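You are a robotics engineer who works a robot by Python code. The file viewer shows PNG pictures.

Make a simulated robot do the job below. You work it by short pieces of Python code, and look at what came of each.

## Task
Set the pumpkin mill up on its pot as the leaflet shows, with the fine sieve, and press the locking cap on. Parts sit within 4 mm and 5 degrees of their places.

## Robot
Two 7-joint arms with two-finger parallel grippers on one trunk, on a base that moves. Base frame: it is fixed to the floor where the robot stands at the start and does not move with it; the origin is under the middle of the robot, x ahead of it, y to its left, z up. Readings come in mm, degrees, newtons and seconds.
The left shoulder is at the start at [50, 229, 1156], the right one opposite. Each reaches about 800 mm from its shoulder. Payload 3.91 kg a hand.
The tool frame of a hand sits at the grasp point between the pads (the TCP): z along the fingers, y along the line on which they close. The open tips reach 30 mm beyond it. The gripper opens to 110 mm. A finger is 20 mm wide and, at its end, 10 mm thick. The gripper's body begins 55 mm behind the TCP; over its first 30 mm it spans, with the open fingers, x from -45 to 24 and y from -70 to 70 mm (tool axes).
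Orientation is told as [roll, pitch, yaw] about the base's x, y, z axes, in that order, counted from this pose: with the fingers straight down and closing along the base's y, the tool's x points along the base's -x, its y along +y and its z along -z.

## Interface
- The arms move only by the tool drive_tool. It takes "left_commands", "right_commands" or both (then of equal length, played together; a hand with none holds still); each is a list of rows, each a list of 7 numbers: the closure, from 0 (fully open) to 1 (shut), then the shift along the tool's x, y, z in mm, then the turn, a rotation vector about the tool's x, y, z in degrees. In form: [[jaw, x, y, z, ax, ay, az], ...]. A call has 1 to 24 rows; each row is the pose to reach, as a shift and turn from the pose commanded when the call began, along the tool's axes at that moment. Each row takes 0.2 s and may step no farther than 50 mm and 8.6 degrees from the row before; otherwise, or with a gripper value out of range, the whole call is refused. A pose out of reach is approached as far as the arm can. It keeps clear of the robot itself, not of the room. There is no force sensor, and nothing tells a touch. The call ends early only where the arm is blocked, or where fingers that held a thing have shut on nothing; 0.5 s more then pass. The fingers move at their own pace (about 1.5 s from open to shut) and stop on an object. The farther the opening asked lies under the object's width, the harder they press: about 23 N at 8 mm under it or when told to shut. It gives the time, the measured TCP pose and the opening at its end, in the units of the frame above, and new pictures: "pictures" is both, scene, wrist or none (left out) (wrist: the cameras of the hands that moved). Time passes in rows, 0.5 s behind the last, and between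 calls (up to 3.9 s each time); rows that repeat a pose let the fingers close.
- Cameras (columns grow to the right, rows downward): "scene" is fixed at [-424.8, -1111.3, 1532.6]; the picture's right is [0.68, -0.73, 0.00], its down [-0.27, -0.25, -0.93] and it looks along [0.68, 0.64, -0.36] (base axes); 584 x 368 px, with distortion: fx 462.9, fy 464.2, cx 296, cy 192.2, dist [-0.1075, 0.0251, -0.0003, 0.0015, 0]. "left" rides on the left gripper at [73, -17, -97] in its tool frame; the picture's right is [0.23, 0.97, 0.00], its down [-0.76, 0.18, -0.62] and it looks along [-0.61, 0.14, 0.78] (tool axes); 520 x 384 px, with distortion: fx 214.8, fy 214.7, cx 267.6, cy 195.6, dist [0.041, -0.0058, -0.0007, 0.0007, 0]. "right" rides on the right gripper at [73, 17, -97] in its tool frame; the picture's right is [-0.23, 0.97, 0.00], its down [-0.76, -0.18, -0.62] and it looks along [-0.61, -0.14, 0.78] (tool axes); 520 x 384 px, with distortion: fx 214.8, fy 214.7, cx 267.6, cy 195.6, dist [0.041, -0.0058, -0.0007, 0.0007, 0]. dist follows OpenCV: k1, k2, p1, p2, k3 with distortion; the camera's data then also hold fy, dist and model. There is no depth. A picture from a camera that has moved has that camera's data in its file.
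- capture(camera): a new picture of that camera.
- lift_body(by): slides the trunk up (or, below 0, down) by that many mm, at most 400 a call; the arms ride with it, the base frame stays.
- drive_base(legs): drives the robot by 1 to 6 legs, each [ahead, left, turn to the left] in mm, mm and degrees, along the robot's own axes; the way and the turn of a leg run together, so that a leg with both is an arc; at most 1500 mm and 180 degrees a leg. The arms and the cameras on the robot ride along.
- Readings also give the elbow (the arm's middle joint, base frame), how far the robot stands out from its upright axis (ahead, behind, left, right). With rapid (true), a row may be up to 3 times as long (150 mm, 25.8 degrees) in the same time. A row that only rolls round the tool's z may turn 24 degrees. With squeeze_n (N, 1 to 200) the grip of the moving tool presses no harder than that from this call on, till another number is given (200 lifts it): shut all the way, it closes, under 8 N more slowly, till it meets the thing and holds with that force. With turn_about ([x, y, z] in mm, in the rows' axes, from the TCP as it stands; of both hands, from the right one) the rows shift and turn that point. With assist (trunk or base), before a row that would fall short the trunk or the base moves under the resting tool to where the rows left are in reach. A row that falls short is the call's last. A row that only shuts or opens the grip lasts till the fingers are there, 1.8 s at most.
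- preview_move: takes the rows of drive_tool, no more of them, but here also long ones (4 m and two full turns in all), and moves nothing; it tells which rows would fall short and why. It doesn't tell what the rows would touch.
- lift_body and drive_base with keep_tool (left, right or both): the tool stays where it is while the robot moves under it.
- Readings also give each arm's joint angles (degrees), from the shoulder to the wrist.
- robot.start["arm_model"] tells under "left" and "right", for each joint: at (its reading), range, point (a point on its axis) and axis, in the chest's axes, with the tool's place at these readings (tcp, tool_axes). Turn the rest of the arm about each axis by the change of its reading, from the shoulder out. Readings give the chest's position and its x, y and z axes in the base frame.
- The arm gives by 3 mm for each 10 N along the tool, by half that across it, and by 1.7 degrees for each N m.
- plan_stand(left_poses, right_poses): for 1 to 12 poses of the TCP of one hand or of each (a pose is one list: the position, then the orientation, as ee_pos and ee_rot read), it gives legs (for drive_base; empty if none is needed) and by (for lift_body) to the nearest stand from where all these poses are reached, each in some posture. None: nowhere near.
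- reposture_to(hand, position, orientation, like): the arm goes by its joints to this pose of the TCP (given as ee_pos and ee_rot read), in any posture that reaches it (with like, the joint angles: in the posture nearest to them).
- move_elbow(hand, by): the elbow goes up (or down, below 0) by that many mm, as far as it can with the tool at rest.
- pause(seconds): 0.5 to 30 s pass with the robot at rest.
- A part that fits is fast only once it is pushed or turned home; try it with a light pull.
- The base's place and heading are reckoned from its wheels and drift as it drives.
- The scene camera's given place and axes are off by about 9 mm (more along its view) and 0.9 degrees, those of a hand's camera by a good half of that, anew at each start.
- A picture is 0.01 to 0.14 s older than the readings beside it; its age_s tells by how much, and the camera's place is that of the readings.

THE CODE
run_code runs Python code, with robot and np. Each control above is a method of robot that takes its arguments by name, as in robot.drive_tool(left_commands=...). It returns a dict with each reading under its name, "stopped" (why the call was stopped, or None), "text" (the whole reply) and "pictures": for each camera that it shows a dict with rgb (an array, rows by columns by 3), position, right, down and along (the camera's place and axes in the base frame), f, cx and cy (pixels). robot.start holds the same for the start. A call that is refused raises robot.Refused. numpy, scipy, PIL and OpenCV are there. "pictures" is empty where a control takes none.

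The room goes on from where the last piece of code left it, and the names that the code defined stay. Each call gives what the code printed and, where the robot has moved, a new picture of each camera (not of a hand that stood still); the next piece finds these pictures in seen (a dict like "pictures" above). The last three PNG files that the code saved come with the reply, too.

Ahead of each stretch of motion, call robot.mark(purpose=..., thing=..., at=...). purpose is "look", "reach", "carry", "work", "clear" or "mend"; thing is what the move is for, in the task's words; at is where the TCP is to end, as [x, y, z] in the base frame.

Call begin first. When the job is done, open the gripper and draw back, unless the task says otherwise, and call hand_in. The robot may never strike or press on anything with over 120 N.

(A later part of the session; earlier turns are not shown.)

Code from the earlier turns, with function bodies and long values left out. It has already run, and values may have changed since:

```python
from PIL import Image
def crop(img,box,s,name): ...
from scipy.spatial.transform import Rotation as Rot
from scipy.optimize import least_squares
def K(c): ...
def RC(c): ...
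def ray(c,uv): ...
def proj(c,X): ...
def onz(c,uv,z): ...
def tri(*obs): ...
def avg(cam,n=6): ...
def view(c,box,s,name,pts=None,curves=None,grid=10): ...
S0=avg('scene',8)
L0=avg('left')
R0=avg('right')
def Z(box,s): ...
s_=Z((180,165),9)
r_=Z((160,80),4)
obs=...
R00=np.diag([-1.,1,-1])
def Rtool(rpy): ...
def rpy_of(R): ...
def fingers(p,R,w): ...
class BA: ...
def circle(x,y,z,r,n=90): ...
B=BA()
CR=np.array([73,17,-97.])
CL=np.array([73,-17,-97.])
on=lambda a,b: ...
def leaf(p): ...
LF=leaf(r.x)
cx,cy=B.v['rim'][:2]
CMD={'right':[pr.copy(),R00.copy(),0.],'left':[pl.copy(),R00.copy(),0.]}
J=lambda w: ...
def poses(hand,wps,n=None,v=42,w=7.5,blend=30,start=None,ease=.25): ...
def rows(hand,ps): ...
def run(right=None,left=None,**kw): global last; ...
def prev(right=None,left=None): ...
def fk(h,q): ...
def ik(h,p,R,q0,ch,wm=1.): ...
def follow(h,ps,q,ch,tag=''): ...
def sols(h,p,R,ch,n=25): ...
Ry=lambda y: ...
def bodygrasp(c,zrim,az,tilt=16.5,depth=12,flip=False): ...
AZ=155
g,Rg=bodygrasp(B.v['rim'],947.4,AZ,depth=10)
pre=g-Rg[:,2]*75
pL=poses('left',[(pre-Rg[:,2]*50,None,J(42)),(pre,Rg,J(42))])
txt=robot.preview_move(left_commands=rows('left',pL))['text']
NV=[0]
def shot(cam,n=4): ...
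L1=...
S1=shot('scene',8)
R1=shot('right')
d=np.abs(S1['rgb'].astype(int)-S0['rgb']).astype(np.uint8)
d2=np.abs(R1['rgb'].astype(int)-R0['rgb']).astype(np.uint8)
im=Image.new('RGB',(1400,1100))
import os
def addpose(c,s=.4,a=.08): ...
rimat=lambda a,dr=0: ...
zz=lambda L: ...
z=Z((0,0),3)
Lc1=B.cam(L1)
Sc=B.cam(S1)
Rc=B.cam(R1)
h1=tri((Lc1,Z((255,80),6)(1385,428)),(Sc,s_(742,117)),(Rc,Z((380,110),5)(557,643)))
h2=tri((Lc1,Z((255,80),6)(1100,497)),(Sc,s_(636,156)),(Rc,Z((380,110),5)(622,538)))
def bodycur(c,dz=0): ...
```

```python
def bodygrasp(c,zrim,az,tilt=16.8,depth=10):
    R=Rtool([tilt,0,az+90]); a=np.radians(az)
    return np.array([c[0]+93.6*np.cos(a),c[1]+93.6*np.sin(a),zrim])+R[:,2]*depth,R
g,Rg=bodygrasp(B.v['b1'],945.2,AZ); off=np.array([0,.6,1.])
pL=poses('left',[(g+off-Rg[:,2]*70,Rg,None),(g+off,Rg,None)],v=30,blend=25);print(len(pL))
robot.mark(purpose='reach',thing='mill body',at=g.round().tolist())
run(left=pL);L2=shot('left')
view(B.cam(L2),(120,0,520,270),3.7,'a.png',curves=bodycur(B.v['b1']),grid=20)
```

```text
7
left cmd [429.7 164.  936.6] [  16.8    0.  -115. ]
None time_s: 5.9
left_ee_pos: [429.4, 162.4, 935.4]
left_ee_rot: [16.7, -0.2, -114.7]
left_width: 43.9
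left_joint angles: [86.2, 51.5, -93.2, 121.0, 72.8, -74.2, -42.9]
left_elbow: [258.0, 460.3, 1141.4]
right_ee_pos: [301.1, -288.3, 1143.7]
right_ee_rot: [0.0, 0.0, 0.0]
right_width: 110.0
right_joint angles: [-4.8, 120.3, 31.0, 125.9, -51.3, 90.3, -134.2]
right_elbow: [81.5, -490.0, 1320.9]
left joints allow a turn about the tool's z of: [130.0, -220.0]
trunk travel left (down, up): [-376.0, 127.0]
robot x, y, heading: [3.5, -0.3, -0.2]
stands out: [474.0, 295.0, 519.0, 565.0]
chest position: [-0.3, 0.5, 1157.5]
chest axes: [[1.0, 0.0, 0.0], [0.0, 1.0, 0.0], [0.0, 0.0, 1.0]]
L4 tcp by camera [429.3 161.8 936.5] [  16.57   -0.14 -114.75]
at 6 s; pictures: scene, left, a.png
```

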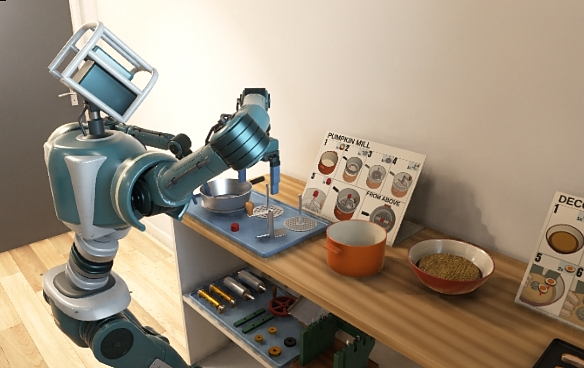

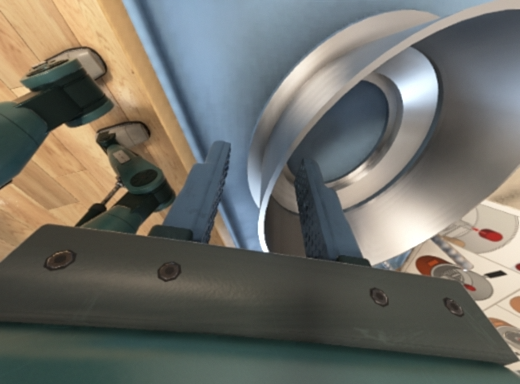

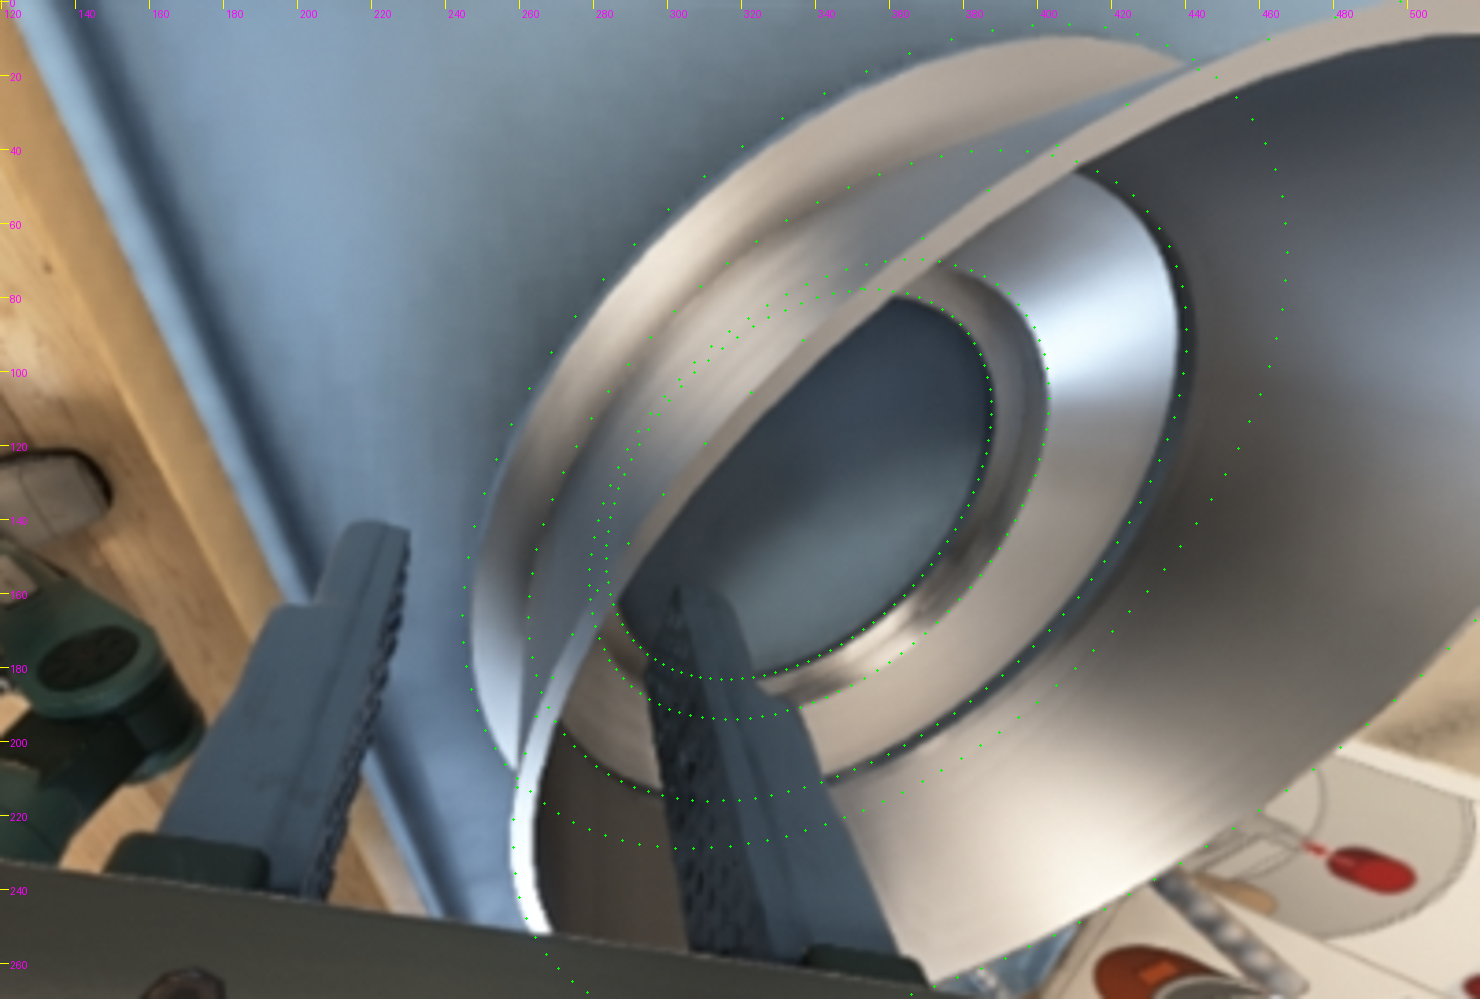

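```python
addpose(L2,.6,.1);z=Z((120,0),3.7)
B.var('wall',[1.4],[.5])
rimin=lambda a:(lambda v:[*v[a][:2],v['rim'][2],v['rim'][3]-v['wall'][0]])
rimout=lambda a:(lambda v:[*v[a][:2],v['rim'][2],v['rim'][3]+v['wall'][0]])
B.circ(L2,'rimin',zz([(550,930),(534,840),(556,720),(612,600),(700,478),(800,372),(900,289),(1075,170),(1200,103),(1320,56),(1470,33)]),.8,fn=rimin('b1'))
B.circ(L2,'rimout',zz([(530,932),(512,850),(530,740),(1050,925),(1200,848),(1330,750),(1470,615),(1200,60),(1330,8)]),.8,fn=rimout('b1'))
B.circ(L2,'flange',zz([(515,770),(472,640),(485,510),(560,355),(680,205),(800,118),(930,57),(1060,35),(1170,57)]),.8,fn=on('b1','flange'))
B.circ(L2,'knee',zz([(1078,172),(1150,230),(1178,330),(1160,450),(1100,570),(1010,668),(900,745),(830,775)]),.8,fn=on('b1','knee'))
B.circ(L2,'seat',zz([(950,266),(1020,308),(1049,400),(1025,510),(960,600)]),.8,fn=on('b1','seat'))
B.circ(L2,'hole',zz([(900,296),(965,330),(995,410),(975,505),(910,595),(830,655),(760,679)]),.8,fn=on('b1','hole'))
B.solve(show=['cam','rim','b1','flange','knee','seat','hole','wall','pot','fing'])
p,R,_=CMD['left']
robot.mark(purpose='carry',thing='mill body',at=(p+[0,0,60]).round().tolist())
run(left=[[p,R,1.]]+poses('left',[(p+[0,0,60],R,1.)],start=[p,R,1.],v=20));L3=shot('left');S3=shot('scene')
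view(B.cam(L3),(120,0,520,270),3.7,'a.png',curves=bodycur(B.v['b1'],60),grid=20)
view(B.cam(S3),(180,145,290,235),12,'b.png',curves=bodycur(B.v['b1'],60)[:2])
```

```text
cam_scene [-5.38 -6.98  0.6  -0.6  -0.15  0.04] +- [3.3 3.4 5.2 0.1 0.1 0.1]
cam_left [ 2.1  -0.28  5.98 -0.17  0.    0.19] +- [0.5 0.6 1.2 0.1 0.1 0.1]
cam_right [ 2.77 -3.69 -8.3  -0.11  0.21  0.04] +- [0.5 0.7 1.3 0.2 0.1 0.1]
fing [ 9.37 56.26 30.01] +- [0.2 0.4 0.7]
pot [ 535.57 -432.22  951.07   80.11] +- [1.6 1.2 1.7 0.5]
potb [852.69  75.52] +- [3.5 2.8]
rim [509.13 191.23 945.31  94.05] +- [0.7 0.7 1.1 0.3]
flange [892.11  90.72] +- [1.2 0.3]
knee [887.58  75.63] +- [1.3 0.4]
seat [873.21  57.83] +- [1.3 0.4]
hole [864.61  50.46] +- [1.3 0.3]
b1 [512.41 124.9 ] +- [0.5 0.6]
wall [1.71] +- [0.1]
{'R0:coarse top': 1.4, 'L1:fine base': 1.4}
left cmd [429.7 164.  996.6] [  16.8    0.  -115. ]
None time_s: 8.4
left_ee_pos: [429.1, 163.6, 995.6]
left_ee_rot: [16.2, -0.1, -115.0]
left_width: 2.9
left_joint angles: [92.6, 51.8, -88.7, 121.2, 81.7, -80.4, -44.7]
left_elbow: [254.5, 459.9, 1166.8]
right_ee_pos: [301.4, -288.3, 1143.2]
right_ee_rot: [0.0, 0.0, 0.0]
right_width: 110.0
right_joint angles: [-4.9, 120.2, 30.9, 126.0, -51.5, 90.2, -134.2]
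right_elbow: [84.4, -490.8, 1319.6]
left joints allow a turn about the tool's z of: [120.0, -220.0]
trunk travel left (down, up): [-376.0, 127.0]
robot x, y, heading: [3.5, -0.3, -0.2]
stands out: [474.0, 295.0, 519.0, 565.0]
chest position: [-0.4, -0.8, 1157.8]
chest axes: [[1.0, 0.0, -0.0004], [0.0, 1.0, 0.0], [0.0004, 0.0, 1.0]]
L5 tcp by camera [429.7 163.6 995. ] [  16.22   -0.01 -115.03]
at 8 s; pictures: scene, left, a.png, b.png
```

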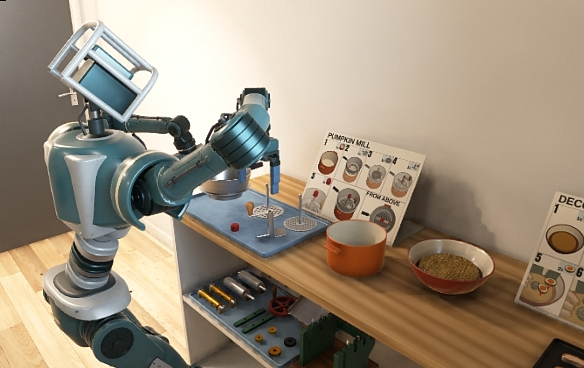

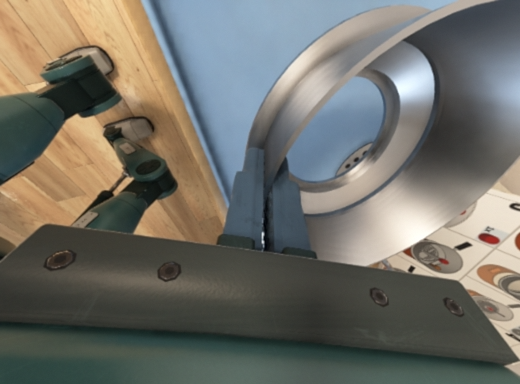

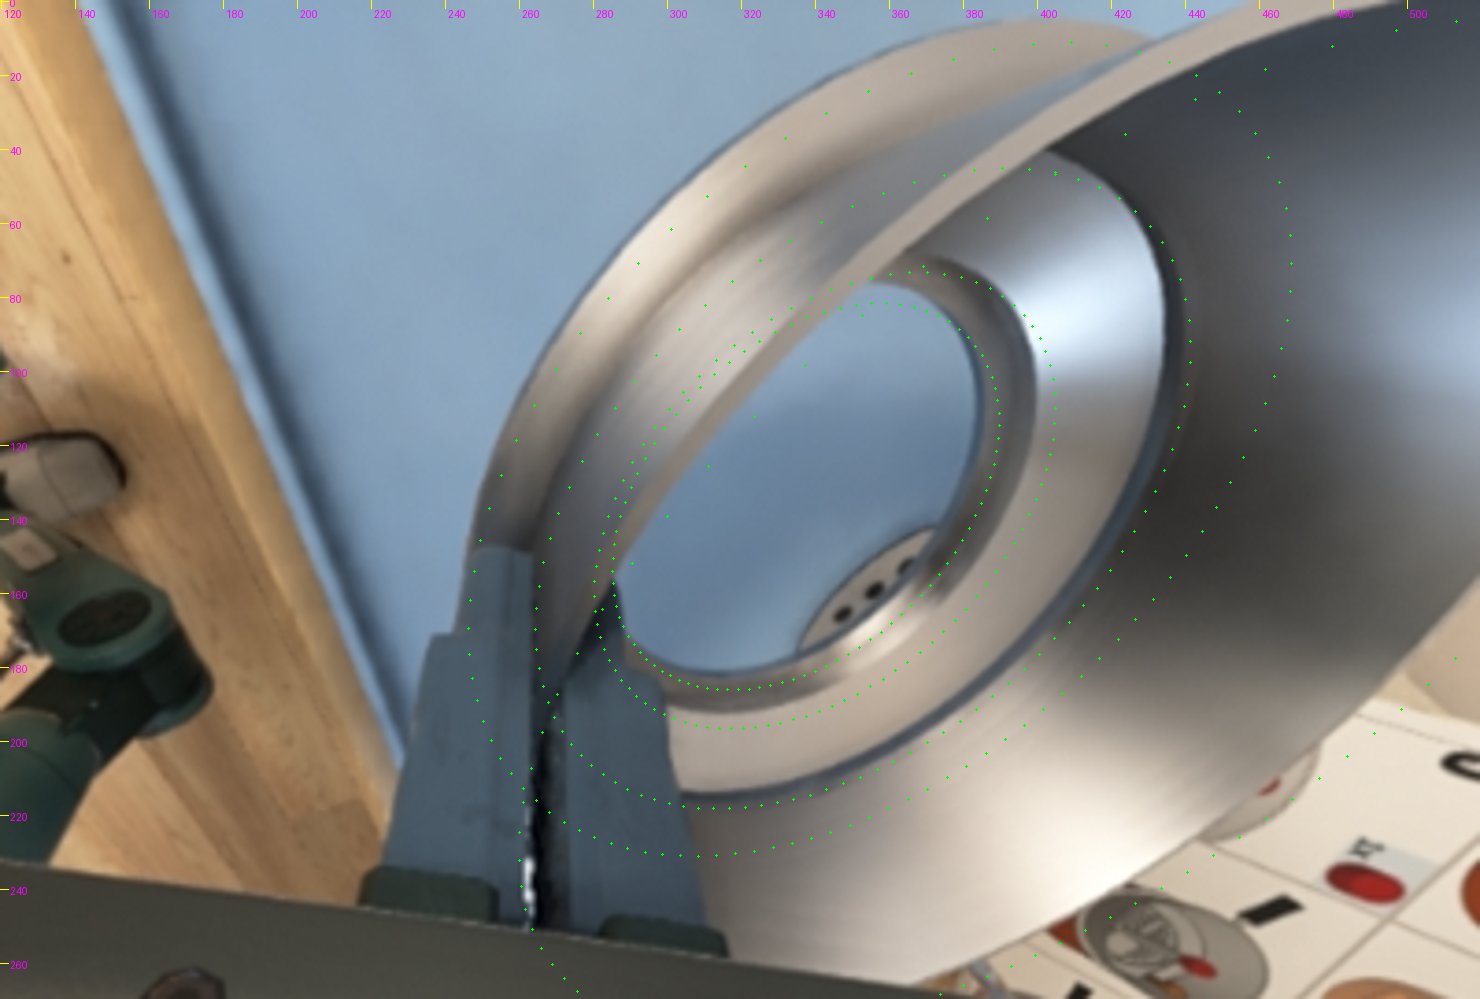

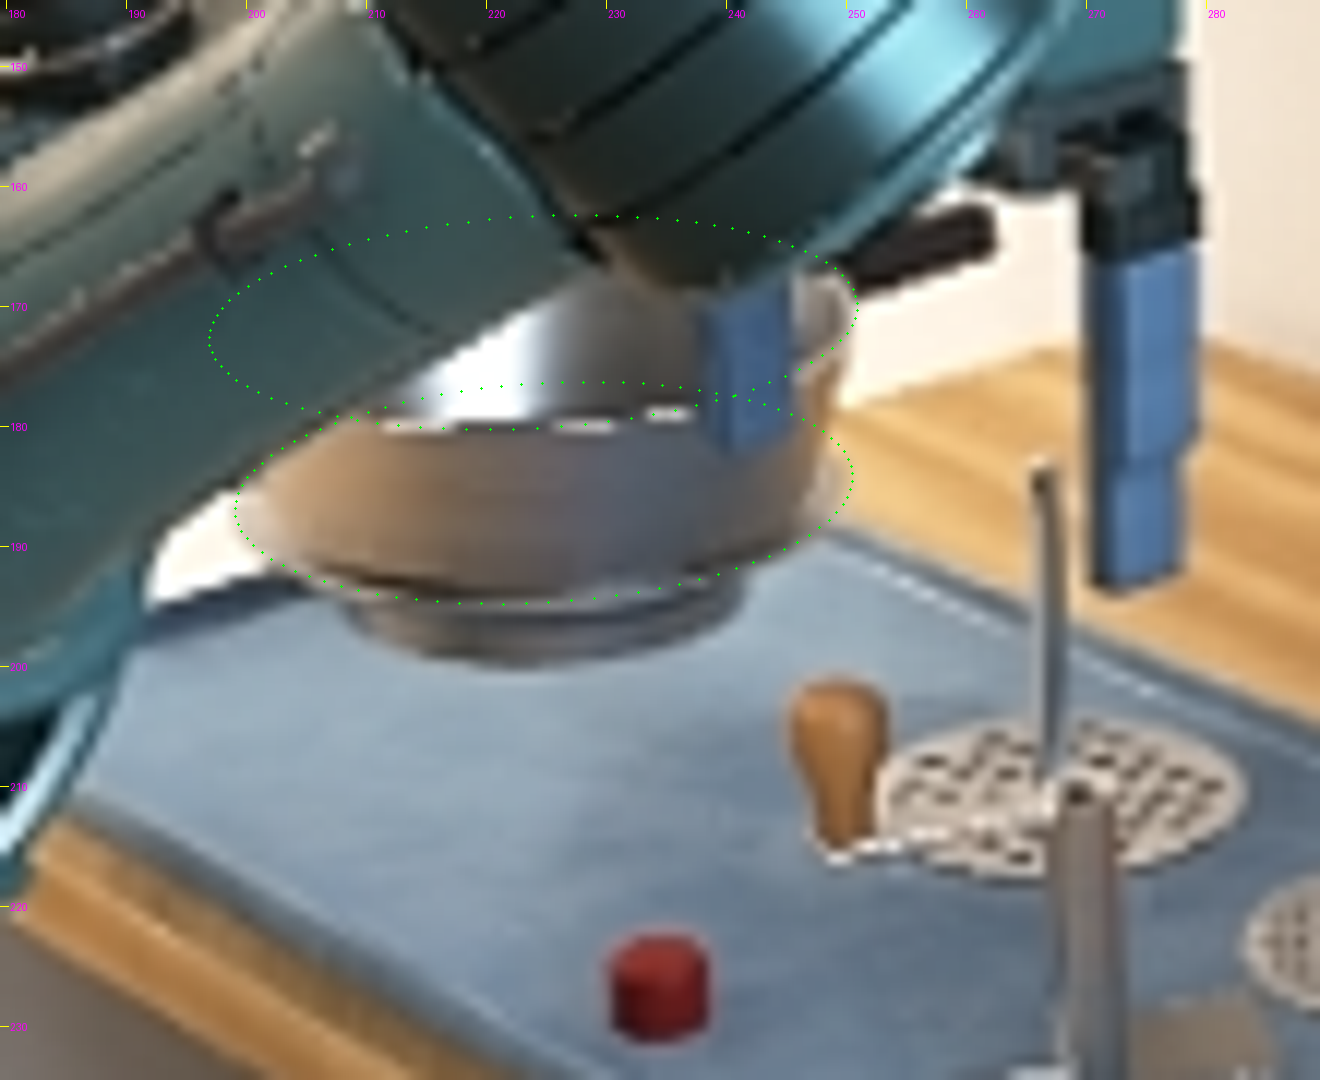

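```python
from scipy.spatial import cKDTree
def bodymodel():
    z0=B.v['rim'][2];w=B.v['wall'][0]
    m={k:(B.v[k][0]-z0,B.v[k][1]) for k in('flange','knee','seat','hole')};m['rim']=(0,B.v['rim'][3]);m['rimin']=(0,B.v['rim'][3]-w);m['rimout']=(0,B.v['rim'][3]+w);return m
def tcirc(p,zr,n=360): return Rot.from_rotvec(np.radians([p[3],p[4],0])).apply(circle(0,0,*zr,n=n))+p[:3]
def cdist(c,X,uv):
    X=X[(X-c['position'])@c['along']>15];P=proj(c,X);uv=np.array(uv);i=cKDTree(P).query(uv)[1];t=P[(i+1)%len(P)]-P[i-1];t/=np.linalg.norm(t,axis=1)[:,None];d=uv-P[i];return d[:,0]*t[:,1]-d[:,1]*t[:,0]
def fitbody(ob,p0):
    m=bodymodel();r=least_squares(lambda p:np.concatenate([cdist(c,tcirc(p,m[k]),uv) for c,k,uv in ob]),p0,loss='soft_l1')
    print('body',r.x.round(2),'rms',np.sqrt(np.mean(r.fun**2)).round(2),'sd',(.6*np.sqrt(np.diag(np.linalg.inv(r.jac.T@r.jac)))).round(2));return r.x
z=Z((120,0),3.7);c=B.cam(L3)
ob3=[('rimin',zz([(612,578),(700,450),(800,340),(905,253),(1045,150),(1200,67),(1300,28),(1400,3)])),
('rimout',zz([(940,972),(1090,897),(1200,830),(1315,738),(1400,660),(1470,585),(1155,38),(1220,8)])),
('flange',zz([(475,510),(540,365),(660,210),(800,95),(920,42),(1050,17),(1140,33)])),
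('knee',zz([(1048,150),(1130,205),(1165,310),(1148,430),(1090,553),(1000,655),(890,735),(790,777),(700,791)])),
('seat',zz([(920,254),(1000,288),(1036,380),(1015,490),(950,587),(800,695),(720,711)])),
('hole',zz([(880,282),(945,310),(977,400),(955,495),(890,585),(810,645),(720,671)]))]
pb=fitbody([(c,k,u) for k,u in ob3],[512,125,1005,0,0])
inh=L3['Rt'].T@(pb[:3]-L3['pt']);axh=L3['Rt'].T@Rot.from_rotvec(np.radians([pb[3],pb[4],0])).apply([0,0,1]);print(inh,axh)
print('before',L2['Rt'].T@(np.r_[B.v['b1'],B.v['rim'][2]]-L2['pt']-B.v['pose_'+L2['id']][:3]))
robot.mark(purpose='carry',thing='mill body',at=[430,-266,1105])
r=robot.lift_body(by=110);print(r['stopped'],r['left_ee_pos'],r['left_width'])
if r['left_width']>1.5 and r['left_ee_pos'][2]>1095:
    r=robot.drive_base(legs=[[0,-430,0]]);print(r['stopped'],r['text'])
```

```text
body [513.89 127.45 999.89   0.15   1.38] rms 0.75 sd [0.31 0.12 0.27 0.1  0.12]
[ 2.868141   89.23655417 20.87994174] [ 0.0076266   0.30114828 -0.95361877]
before [ 0.75245314 90.52310678 18.49638209]
None [428.9, 163.8, 1104.6] 2.9
None time_s: 14.5
left_ee_pos: [430.3, -275.1, 1104.5]
left_ee_rot: [16.7, 0.1, -115.0]
left_width: 2.9
left_joint angles: [93.0, 51.9, -89.4, 121.5, 81.3, -79.7, -44.5]
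left_elbow: [254.7, 25.0, 1274.9]
right_ee_pos: [301.8, -726.3, 1252.9]
right_ee_rot: [0.1, 0.0, 0.0]
right_width: 110.0
right_joint angles: [-4.9, 120.2, 30.9, 126.0, -51.5, 90.3, -134.2]
right_elbow: [80.9, -931.2, 1430.4]
trunk travel left (down, up): [-487.0, 16.0]
robot x, y, heading: [3.3, -438.4, 0.1]
stands out: [474.0, 295.0, 519.0, 566.0]
chest position: [-0.1, -438.4, 1266.7]
chest axes: [[1.0, 0.0001, -0.0004], [-0.0001, 1.0, 0.0007], [0.0004, -0.0007, 1.0]]
at 15 s; pictures: scene, right, left
```

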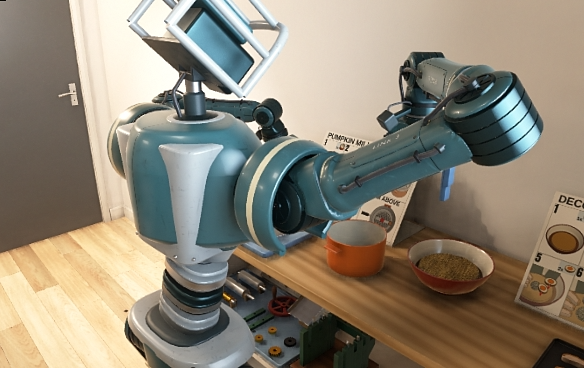

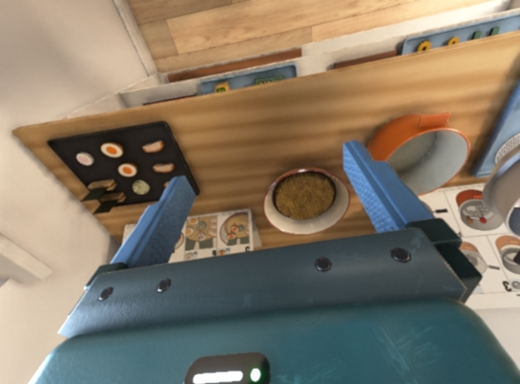

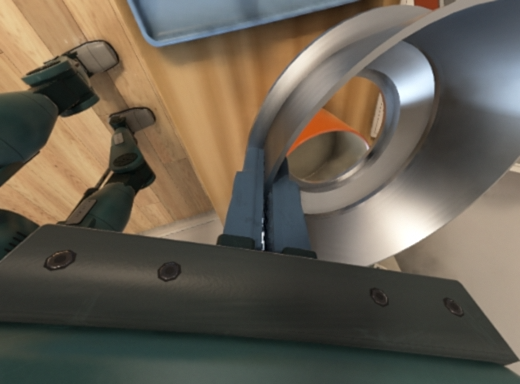

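```python
L4=shot('left');R4=shot('right');S4=shot('scene')
pc=[circle(*B.v['pot']),circle(*B.v['pot'][:2],*B.v['potb']),np.array([B.v['traycorner'],B.v['traycorner2'],LF[2]]),circle(*B.v['fine base'],56.4)]
view(B.cam(R4),(350,80,520,240),7,'a.png',curves=pc)
view(B.cam(L4),(120,0,440,210),4.6,'b.png',curves=pc,grid=20)
view(B.cam(S4),(310,205,410,290),8,'c.png',curves=pc)
```

```text
L7 tcp by camera [ 430.1 -275.3 1106.3] [  16.7     0.05 -114.86]
R8 tcp by camera [ 301.5 -724.9 1253. ] [ 0.17  0.04 -0.07]
at 15 s; pictures: a.png, b.png, c.png
```

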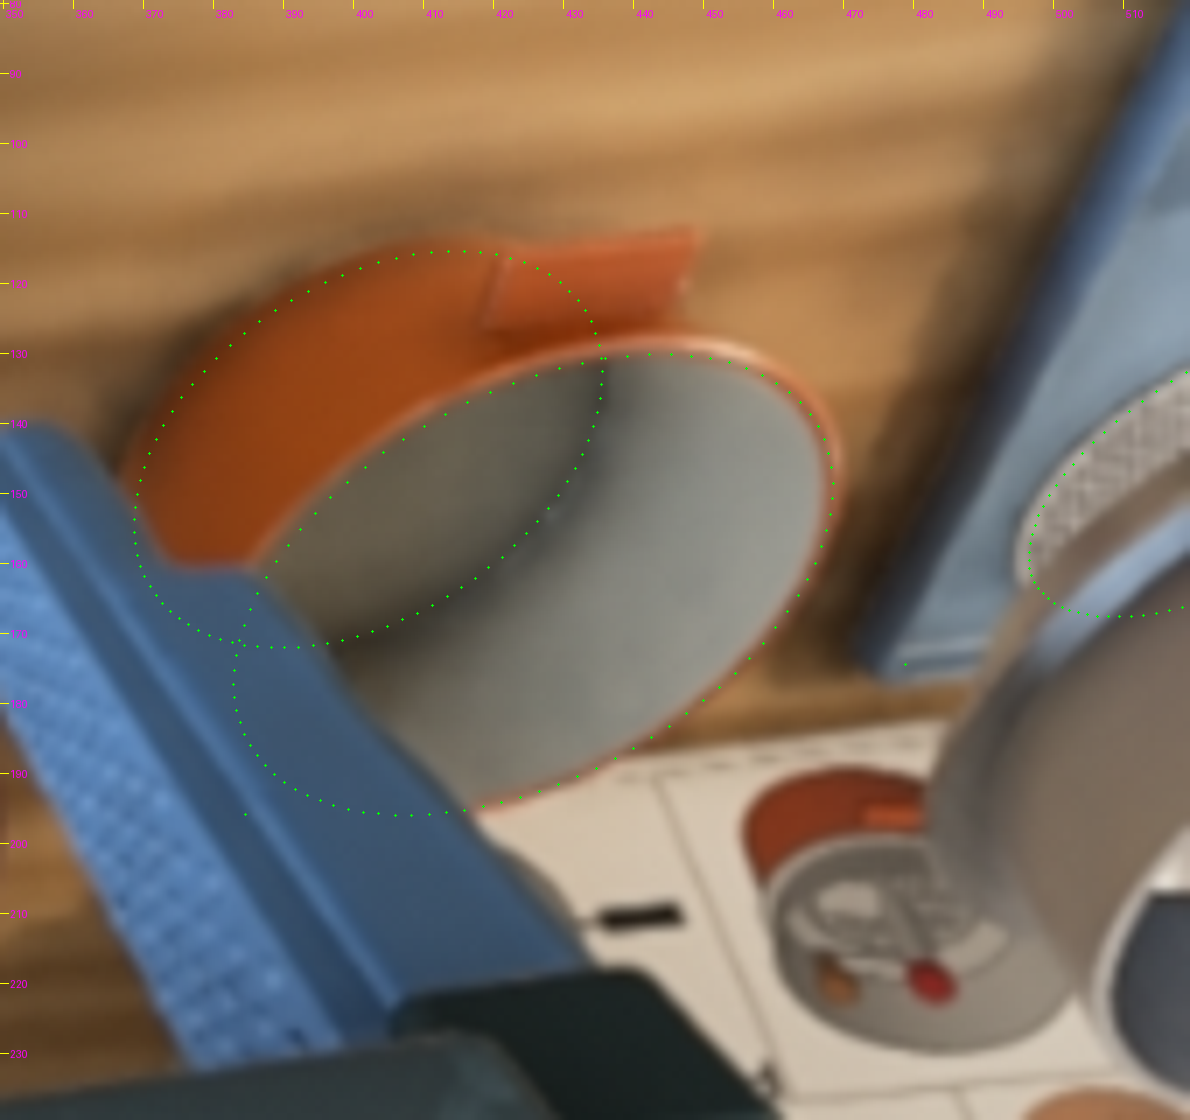

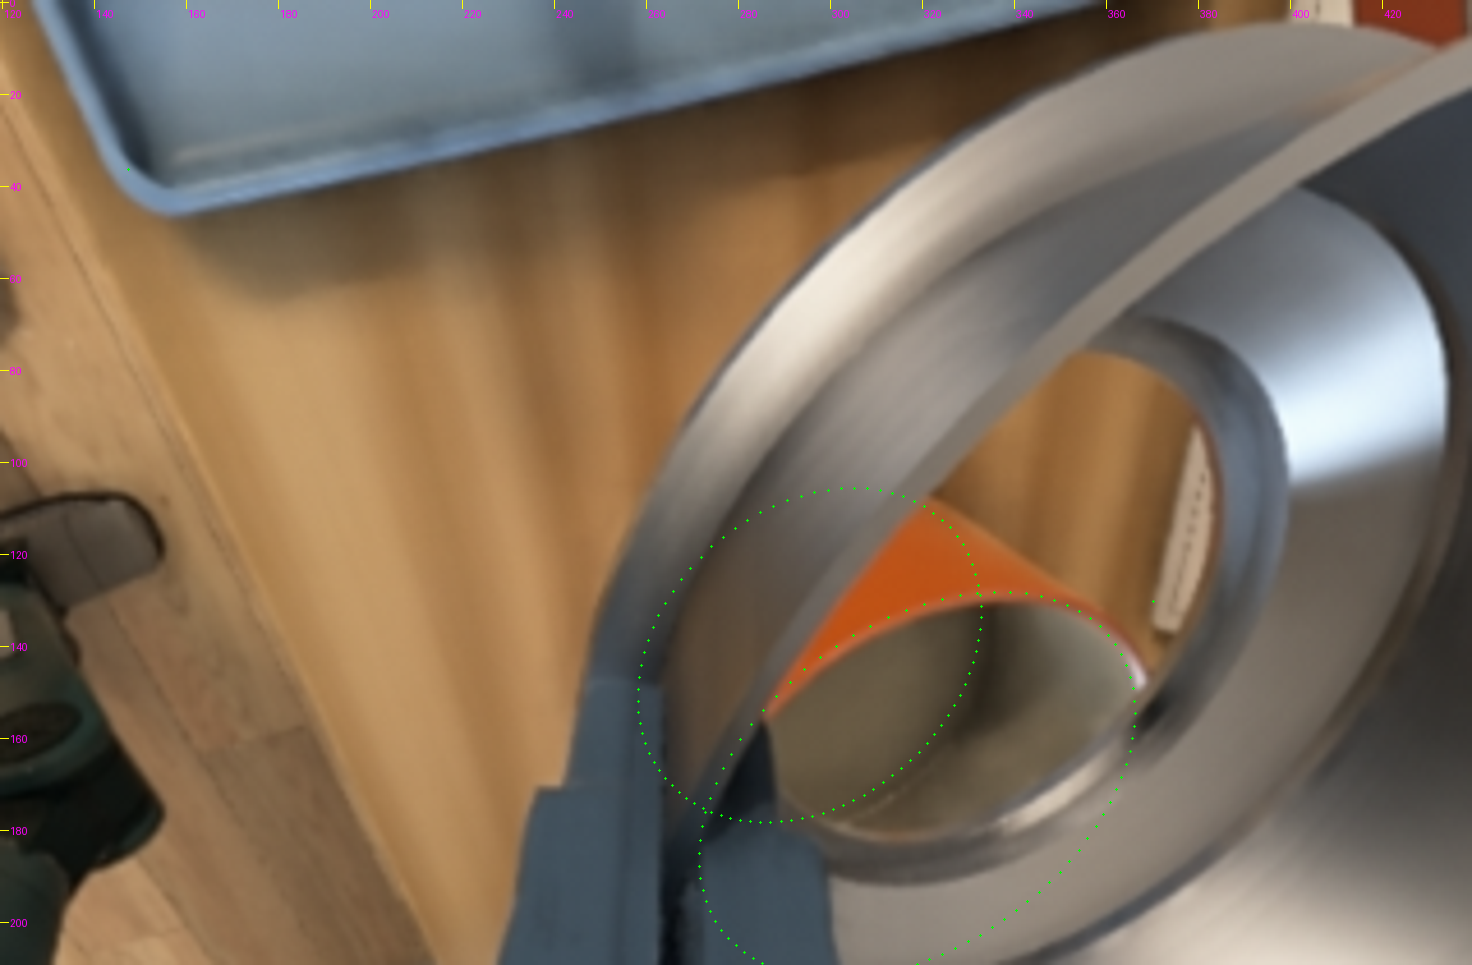

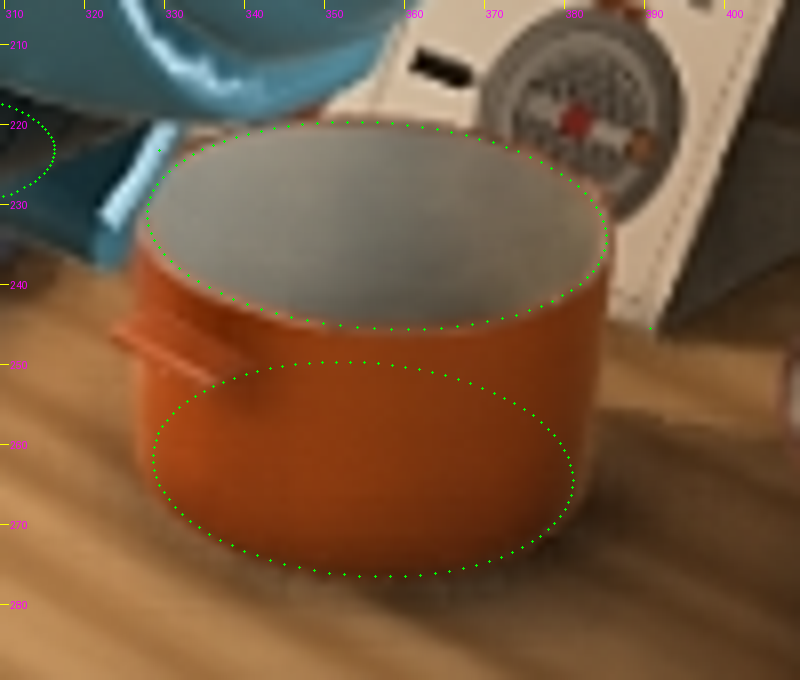

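```python
_cam0=BA.cam
def Tdrift(v):
    d=v['drift'];R=Rot.from_euler('z',d[2],degrees=True).as_matrix();o=np.array([0,-438.,0]);return R,o-R@o+[d[0],d[1],0]
def _cam(s,c,v=None):
    v=v or s.v;d=_cam0(s,c,v)
    if c['name']!='scene' and int(c['id'][1:])>=7 and not c.get('local'):
        R,t=Tdrift(v);d['position']=R@d['position']+t
        for k in('right','down','along'): d[k]=R@d[k]
    return d
BA.cam=_cam
B.var('drift',[0,0,0],[3,4,.3]);addpose(L4,.6,.1);addpose(R4,.6,.1)
z=Z((350,80),7)
B.circ(R4,'pot',zz([(258,568),(310,500),(400,428),(500,378),(600,353),(690,352),(770,378),(815,430),(825,500),(795,595),(720,682),(620,755),(500,801)]),.6)
B.var('ear',[-6,105,25,934]);
def earp(v,s):
    a,r,w,h=v['ear'];R=Rot.from_euler('z',a,degrees=True);return R.apply([-r,s*w,0])+[*v['pot'][:2],h]
B.pt(R4,'e1',z(700,232),.8,fn=lambda v:earp(v,1));B.pt(R4,'e2',z(506,254),.8,fn=lambda v:earp(v,-1))
B.pt(R4,'traycorner2',z(885,672),1.2)
B.circ(R4,'fd',zz([(1015,570),(1022,520),(1060,460),(1120,408),(1185,370)]),.7,fn=lambda v:[*v['fine base'],*v['disc']])
B.pt(R0,'e1',r_(256,443),.8,fn=lambda v:earp(v,1));B.pt(R0,'e2',r_(146,450),.8,fn=lambda v:earp(v,-1))
z=Z((310,205),12);B.pt(S0,'e1',z(168,492),.6,fn=lambda v:earp(v,1));B.pt(S0,'e2',z(325,577),.6,fn=lambda v:earp(v,-1))
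z=Z((120,0),4.6)
B.circ(L4,'pot',zz([(775,715),(830,663),(900,625),(990,602),(1060,610),(1115,643),(1133,685)]),.6)
B.pt(L4,'traycorner',z(145,196),2)
B.solve(show=['cam','pot','ear','drift','fine','flange','rim','pose_L7','pose_R8'])
def toN(p):
    R,t=Tdrift(B.v);return R.T@(np.array(p,float)-t)
CMD['left'][0]=np.array([430.,-275.,1105.8]);CMD['right'][0]=np.array([301.7,-724.9,1253.8])
turn=B.v['ear'][0]+90-(-3.9+1.3)-B.v['drift'][2];print('turn',turn)
Rp=Rot.from_euler('z',turn,degrees=True).as_matrix()@CMD['left'][1]
ax=Rp@axh;Rp=Rot.from_rotvec(np.cross(ax,[0,0,1])).as_matrix()@Rp;print(rpy_of(Rp))
zfin=B.v['pot'][2]+B.v['rim'][2]-B.v['flange'][0]+2.5
tg=toN([*B.v['pot'][:2],zfin])-Rp@inh;print(zfin,tg)
pL=poses('left',[(tg+[0,0,95],Rp,1),(tg+[0,0,40],Rp,1)],v=35,w=7);print(len(pL))
prev(left=pL+[[tg,Rp,1],[tg-Rp[:,2]*70,Rp,1]])
```

```text
cam_scene [-7.34 -7.72 -1.49 -0.62 -0.05 -0.04] +- [3.3 3.3 4.3 0.1 0.1 0.1]
cam_left [ 2.17 -0.3   5.97 -0.18 -0.06  0.19] +- [0.5 0.6 1.2 0.1 0.1 0.1]
cam_right [ 2.99 -3.89 -8.18 -0.19  0.15  0.  ] +- [0.5 0.7 1.3 0.1 0.1 0.1]
fine base [ 603.59 -152.58  862.8 ] +- [1.2 0.9 1.4]
pot [ 536.09 -432.46  951.5    80.77] +- [1.2 1.  1.3 0.4]
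potb [852.84  75.89] +- [3.2 2.9]
rim [509.53 191.   945.04  94.17] +- [0.7 0.6 1.1 0.3]
flange [891.77  90.86] +- [1.1 0.3]
drift [0.65 1.61 0.21] +- [1.3 2.1 0.2]
pose_L7 [-0.33  0.07 -0.13  0.02  0.04 -0.04] +- [0.6 0.6 0.6 0.1 0.1 0.1]
pose_R8 [ 0.36 -0.04  0.09  0.01 -0.06 -0.03] +- [0.6 0.6 0.6 0.1 0.1 0.1]
ear [ -6.31 103.97  24.89 933.96] +- [0.5 1.1 0.7 1.6]
{'R0:coarse top': 1.6, 'L1:f2': 1.3}
turn 86.07566134369338
[ 17.52589301   0.43696058 -28.92157063]
1007.2646494033233 [ 493.72371073 -517.37979754 1000.28128557]
16
every row is in reach
at 15 s; pictures: scene
```

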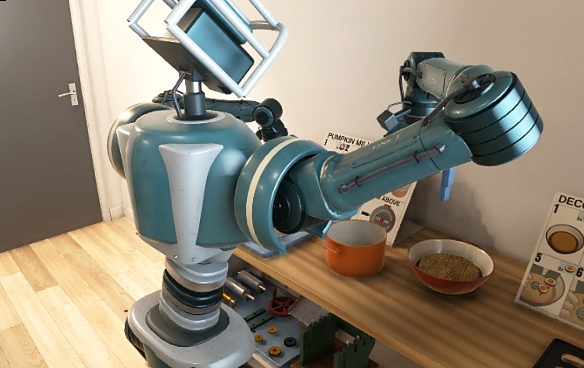

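```python
robot.mark(purpose='carry',thing='mill body',at=tg.round().tolist())
run(left=pL);L5=shot('left');R5=shot('right');S5=shot('scene')
c=B.cam(L5);pb=fitbody([(c,k,u) for k,u in ob3],[536,-432,1047,0,0]);m=bodymodel()
cur=[tcirc(pb,m[k],90) for k in('rim','flange','knee','hole')]+[circle(*B.v['pot'])]
view(B.cam(R5),(350,80,520,240),6,'a.png',curves=cur)
view(c,(120,0,520,270),3.7,'b.png',curves=cur,grid=20)
view(B.cam(S5),(300,185,410,290),8,'c.png',curves=cur[:2])
```

```text
left cmd [ 493.7 -517.4 1040.3] [ 17.5   0.4 -28.9]
None time_s: 18.3
left_ee_pos: [493.4, -515.8, 1039.4]
left_ee_rot: [17.4, 0.0, -29.2]
left_width: 2.9
left_joint angles: [86.4, -11.6, -94.3, 59.3, 75.9, -96.7, 41.8]
left_elbow: [349.3, -289.2, 1245.3]
right_ee_pos: [301.2, -724.8, 1253.8]
right_ee_rot: [0.0, 0.0, 0.0]
right_width: 110.0
right_joint angles: [-4.9, 120.1, 30.8, 126.1, -51.6, 90.1, -134.2]
right_elbow: [83.0, -928.3, 1431.1]
left joints allow a turn about the tool's z of: [210.0, -130.0]
trunk travel left (down, up): [-487.0, 16.0]
robot x, y, heading: [3.3, -438.2, 0.1]
stands out: [532.0, 295.0, 295.0, 566.0]
chest position: [-0.1, -436.8, 1267.5]
chest axes: [[1.0, 0.0001, -0.0004], [-0.0001, 1.0, -0.0001], [0.0004, 0.0001, 1.0]]
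L10 tcp by camera [ 491.6 -516.4 1040.3] [ 17.32   0.03 -28.99]
R11 tcp by camera [ 302.2 -724.1 1255.2] [ 0.02  0.01 -0.11]
body [ 534.21 -431.45 1046.74   -0.41   -0.25] rms 0.75 sd [0.13 0.31 0.27 0.12 0.1 ]
at 18 s; pictures: scene, left, a.png, b.png, c.png
```

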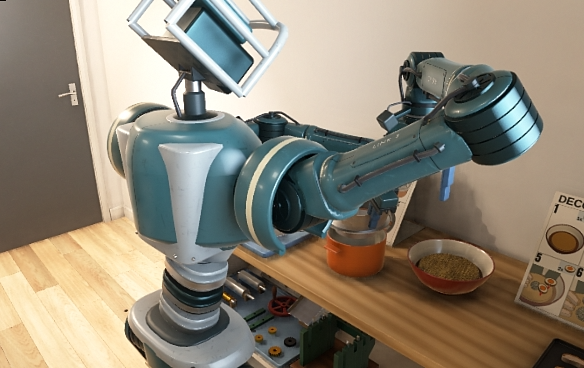

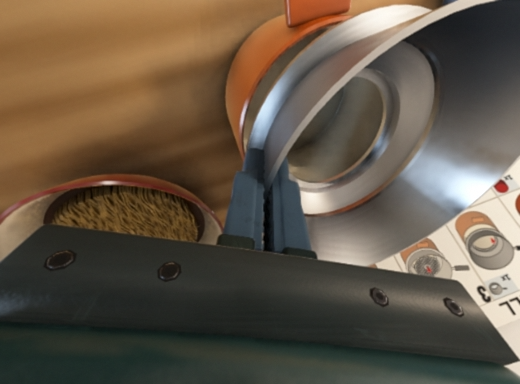

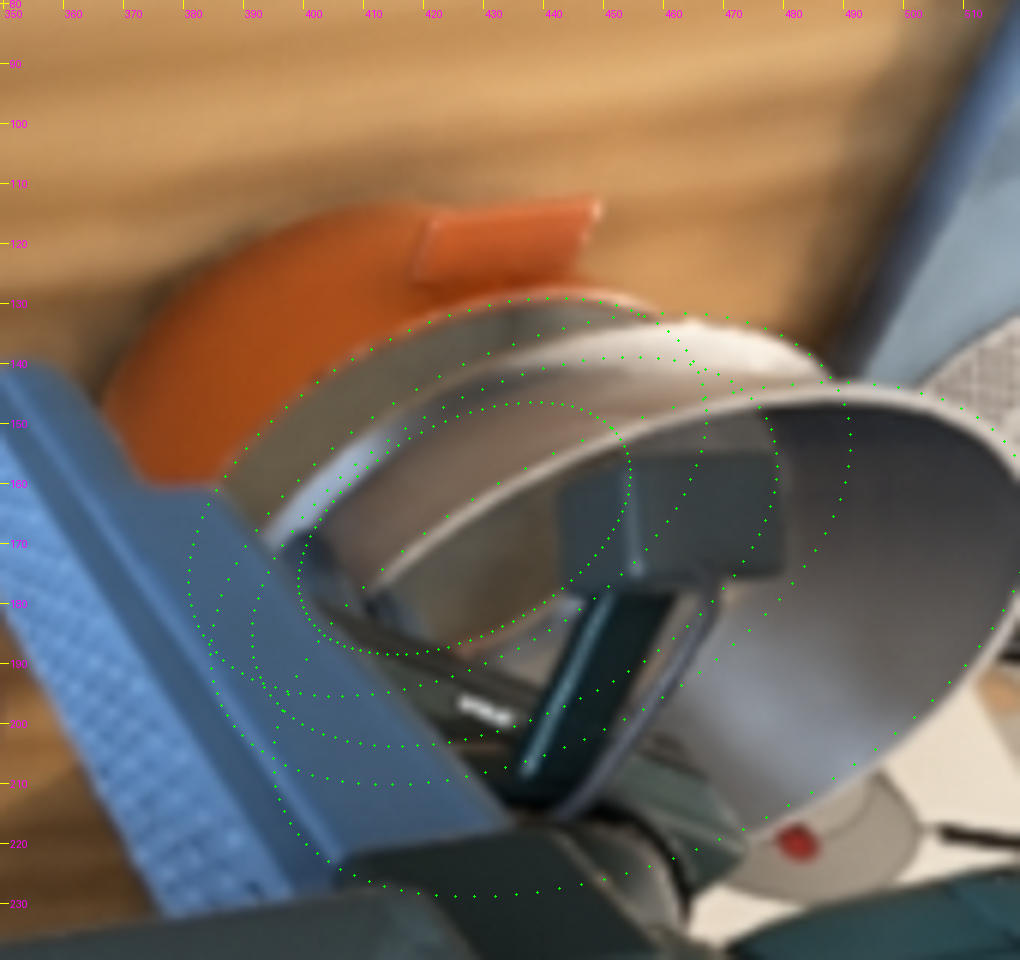

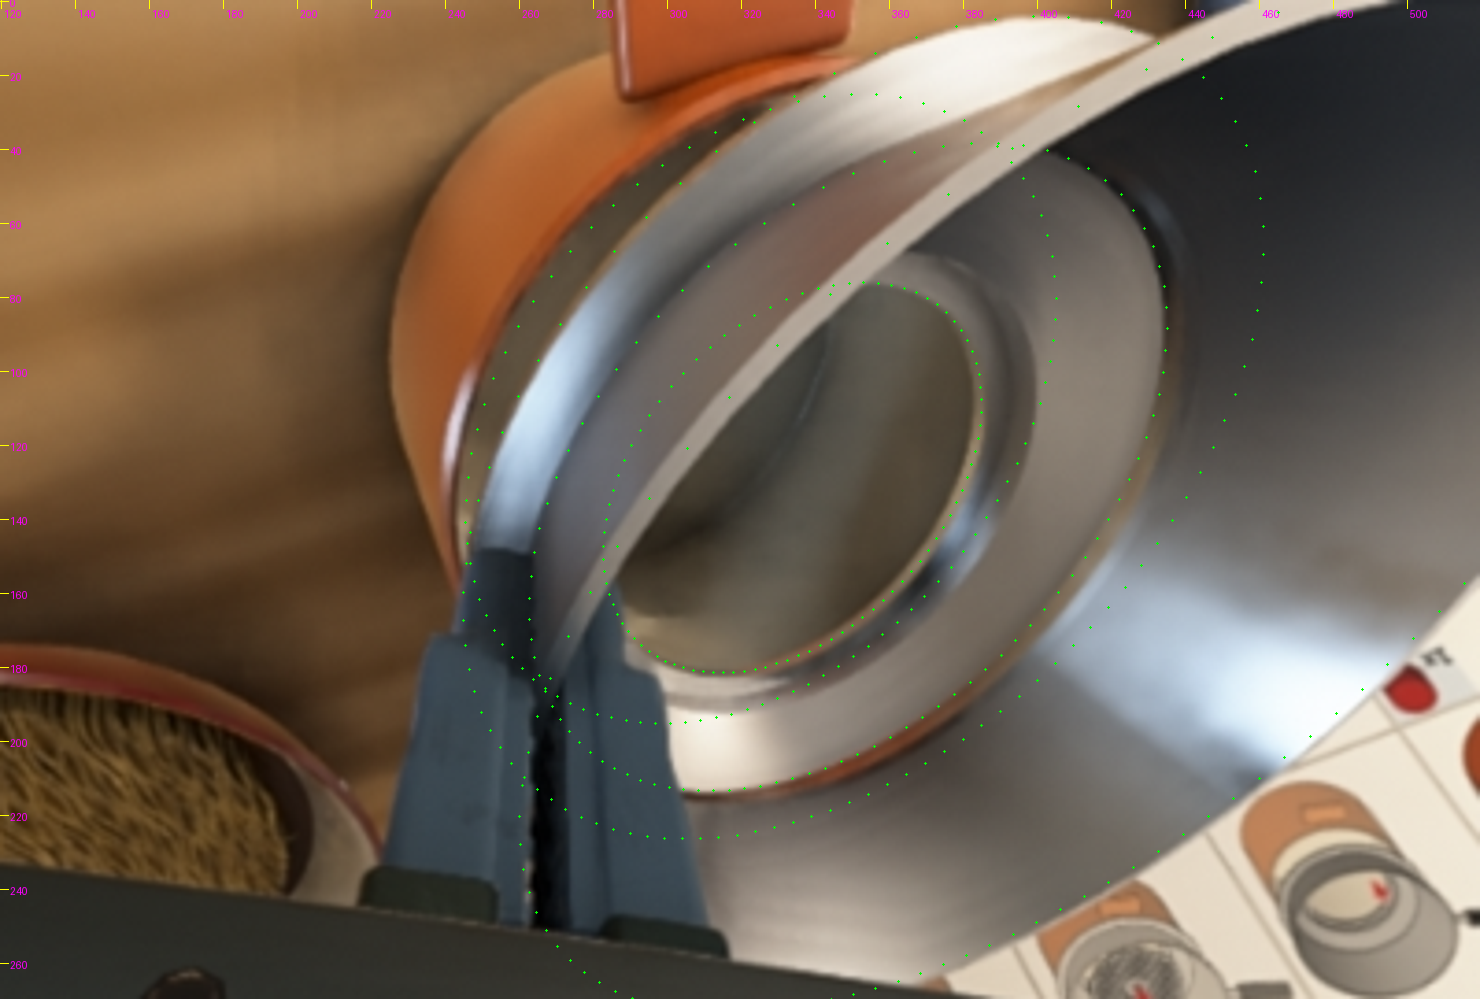

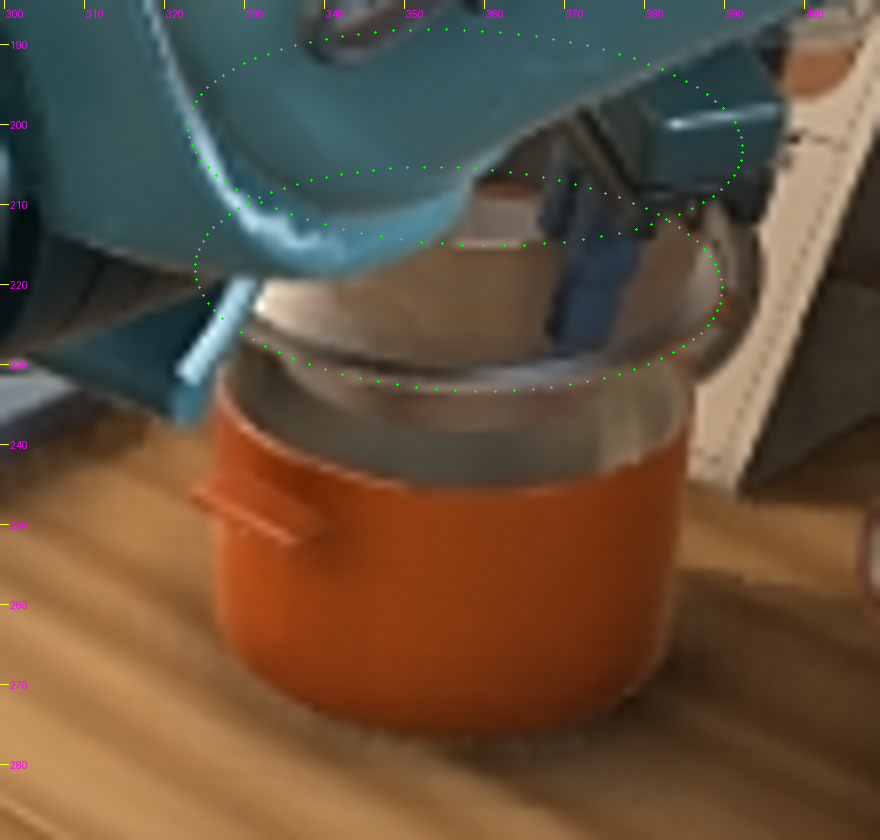

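```python
addpose(L5,1,.12);addpose(R5,1,.12)
z=Z((120,0),3.7)
B.circ(L5,'pot',zz([(800,86),(740,112),(670,155),(600,212),(550,268),(500,345),(468,430),(457,510)]),.8)
B.var('hov',pb)
def bodyres(c,name,ob,sig):
    def f(v):
        z0=v['rim'][2];w=v['wall'][0];m={k:(v[k][0]-z0,v[k][1]) for k in('flange','knee','seat','hole')};m.update(rim=(0,v['rim'][3]),rimin=(0,v['rim'][3]-w),rimout=(0,v['rim'][3]+w))
        return np.concatenate([cdist(B.C(c,v),tcirc(v[name],m[k]),u) for k,u in ob])/sig
    B.res[c['id']+':'+name]=f
bodyres(L5,'hov',ob3,1.)
z=Z((350,80),6)
B.circ(R5,'pot',zz([(222,485),(270,425),(350,360),(440,320),(540,301),(620,307)]),.6)
bodyres(R5,'hov',[('rim',zz([(385,580),(470,518),(560,465),(680,418),(820,392),(930,402),(1000,440)])),('rimout',zz([(760,832),(870,770),(970,685)])),('flange',zz([(265,535),(330,463),(430,390),(560,340),(690,319),(790,340)]))],.7)
B.pt(R5,'e1',z(600,199),.8,fn=lambda v:earp(v,1));B.pt(R5,'e2',z(433,217),.8,fn=lambda v:earp(v,-1))
import time;t=time.time()
B.solve(show=['cam','pot','ear','drift','hov','flange','rim','pose_L10']);print(time.time()-t)
```

```text
cam_scene [-7.62 -8.03 -2.35 -0.65 -0.03 -0.04] +- [3.3 3.3 4.1 0.1 0.1 0.1]
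cam_left [ 2.37 -0.2   6.39 -0.14 -0.11  0.17] +- [0.4 0.6 1.1 0.1 0.1 0.1]
cam_right [ 2.99 -4.06 -7.73 -0.2   0.14 -0.01] +- [0.5 0.7 1.2 0.1 0.1 0.1]
pot [ 536.41 -432.58  951.05   80.89] +- [1.2 0.9 1.2 0.3]
potb [852.28  75.98] +- [3.2 2.9]
rim [509.58 190.77 944.65  94.17] +- [0.7 0.6 1.  0.2]
flange [891.53  90.8 ] +- [1.1 0.3]
drift [1.04 1.7  0.23] +- [1.1 2.1 0.2]
ear [ -6.29 104.08  24.64 933.32] +- [0.5 0.9 0.6 1.6]
pose_L10 [ 0.67  0.32  0.8   0.01  0.01 -0.  ] +- [0.8 0.8 0.9 0.1 0.1 0.1]
hov [ 535.53 -430.81 1047.37   -0.47   -0.19] +- [1.1 1.1 1.4 0.2 0.2]
{'R0:coarse top': 1.6, 'L4:rimout': 1.4}
4.5769758224487305
at 18 s; pictures: none, as the robot has not moved
```

```python
p,R,_=CMD['left'];R2=Rot.from_rotvec(np.radians([.25,.1,0])).as_matrix()@R
robot.mark(purpose='carry',thing='mill body',at=(p+[.7,-1.3,-41.3]).round().tolist())
run(left=poses('left',[(p+[.7,-1.3,-15],R2,1),(p+[.7,-1.3,-41.3],R2,1)],v=10));L6=shot('left');R6=shot('right');S6=shot('scene')
m=bodymodel();pf=[*B.v['pot'][:2],1007,0,0]
cur=[tcirc(pf,m[k],90) for k in('rim','flange','knee','hole')]
view(B.cam(R6),(350,80,520,240),6,'a.png',curves=cur[:2])
view(B.cam(L6),(120,0,520,270),3.7,'b.png',curves=cur,grid=20,pts=sum([u for k,u in ob3],[]))
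view(B.cam(S6),(300,185,410,290),8,'c.png',curves=cur[:2])
```

```text
left cmd [ 494.4 -518.7  999. ] [ 17.7   0.6 -28.9]
None time_s: 19.9
left_ee_pos: [492.5, -518.4, 999.1]
left_ee_rot: [17.5, 0.4, -29.0]
left_width: 2.9
left_joint angles: [82.0, -13.2, -96.6, 55.5, 73.2, -93.6, 40.8]
left_elbow: [347.3, -294.9, 1224.7]
right_ee_pos: [301.2, -724.9, 1253.9]
right_ee_rot: [0.0, 0.0, 0.0]
right_width: 110.0
right_joint angles: [-4.9, 120.1, 30.8, 126.1, -51.6, 90.2, -134.2]
right_elbow: [83.0, -928.3, 1431.1]
left joints allow a turn about the tool's z of: [210.0, -130.0]
trunk travel left (down, up): [-487.0, 16.0]
robot x, y, heading: [3.3, -438.2, 0.1]
stands out: [533.0, 295.0, 295.0, 566.0]
chest position: [-0.2, -436.8, 1267.5]
chest axes: [[1.0, 0.0001, -0.0004], [-0.0001, 1.0, 0.0], [0.0004, 0.0, 1.0]]
L13 tcp by camera [ 492.7 -518.2  999.2] [ 17.53   0.72 -29.03]
R14 tcp by camera [ 302.1 -724.2 1255.4] [ 0.01  0.02 -0.12]
at 20 s; pictures: scene, left, a.png, b.png, c.png
```

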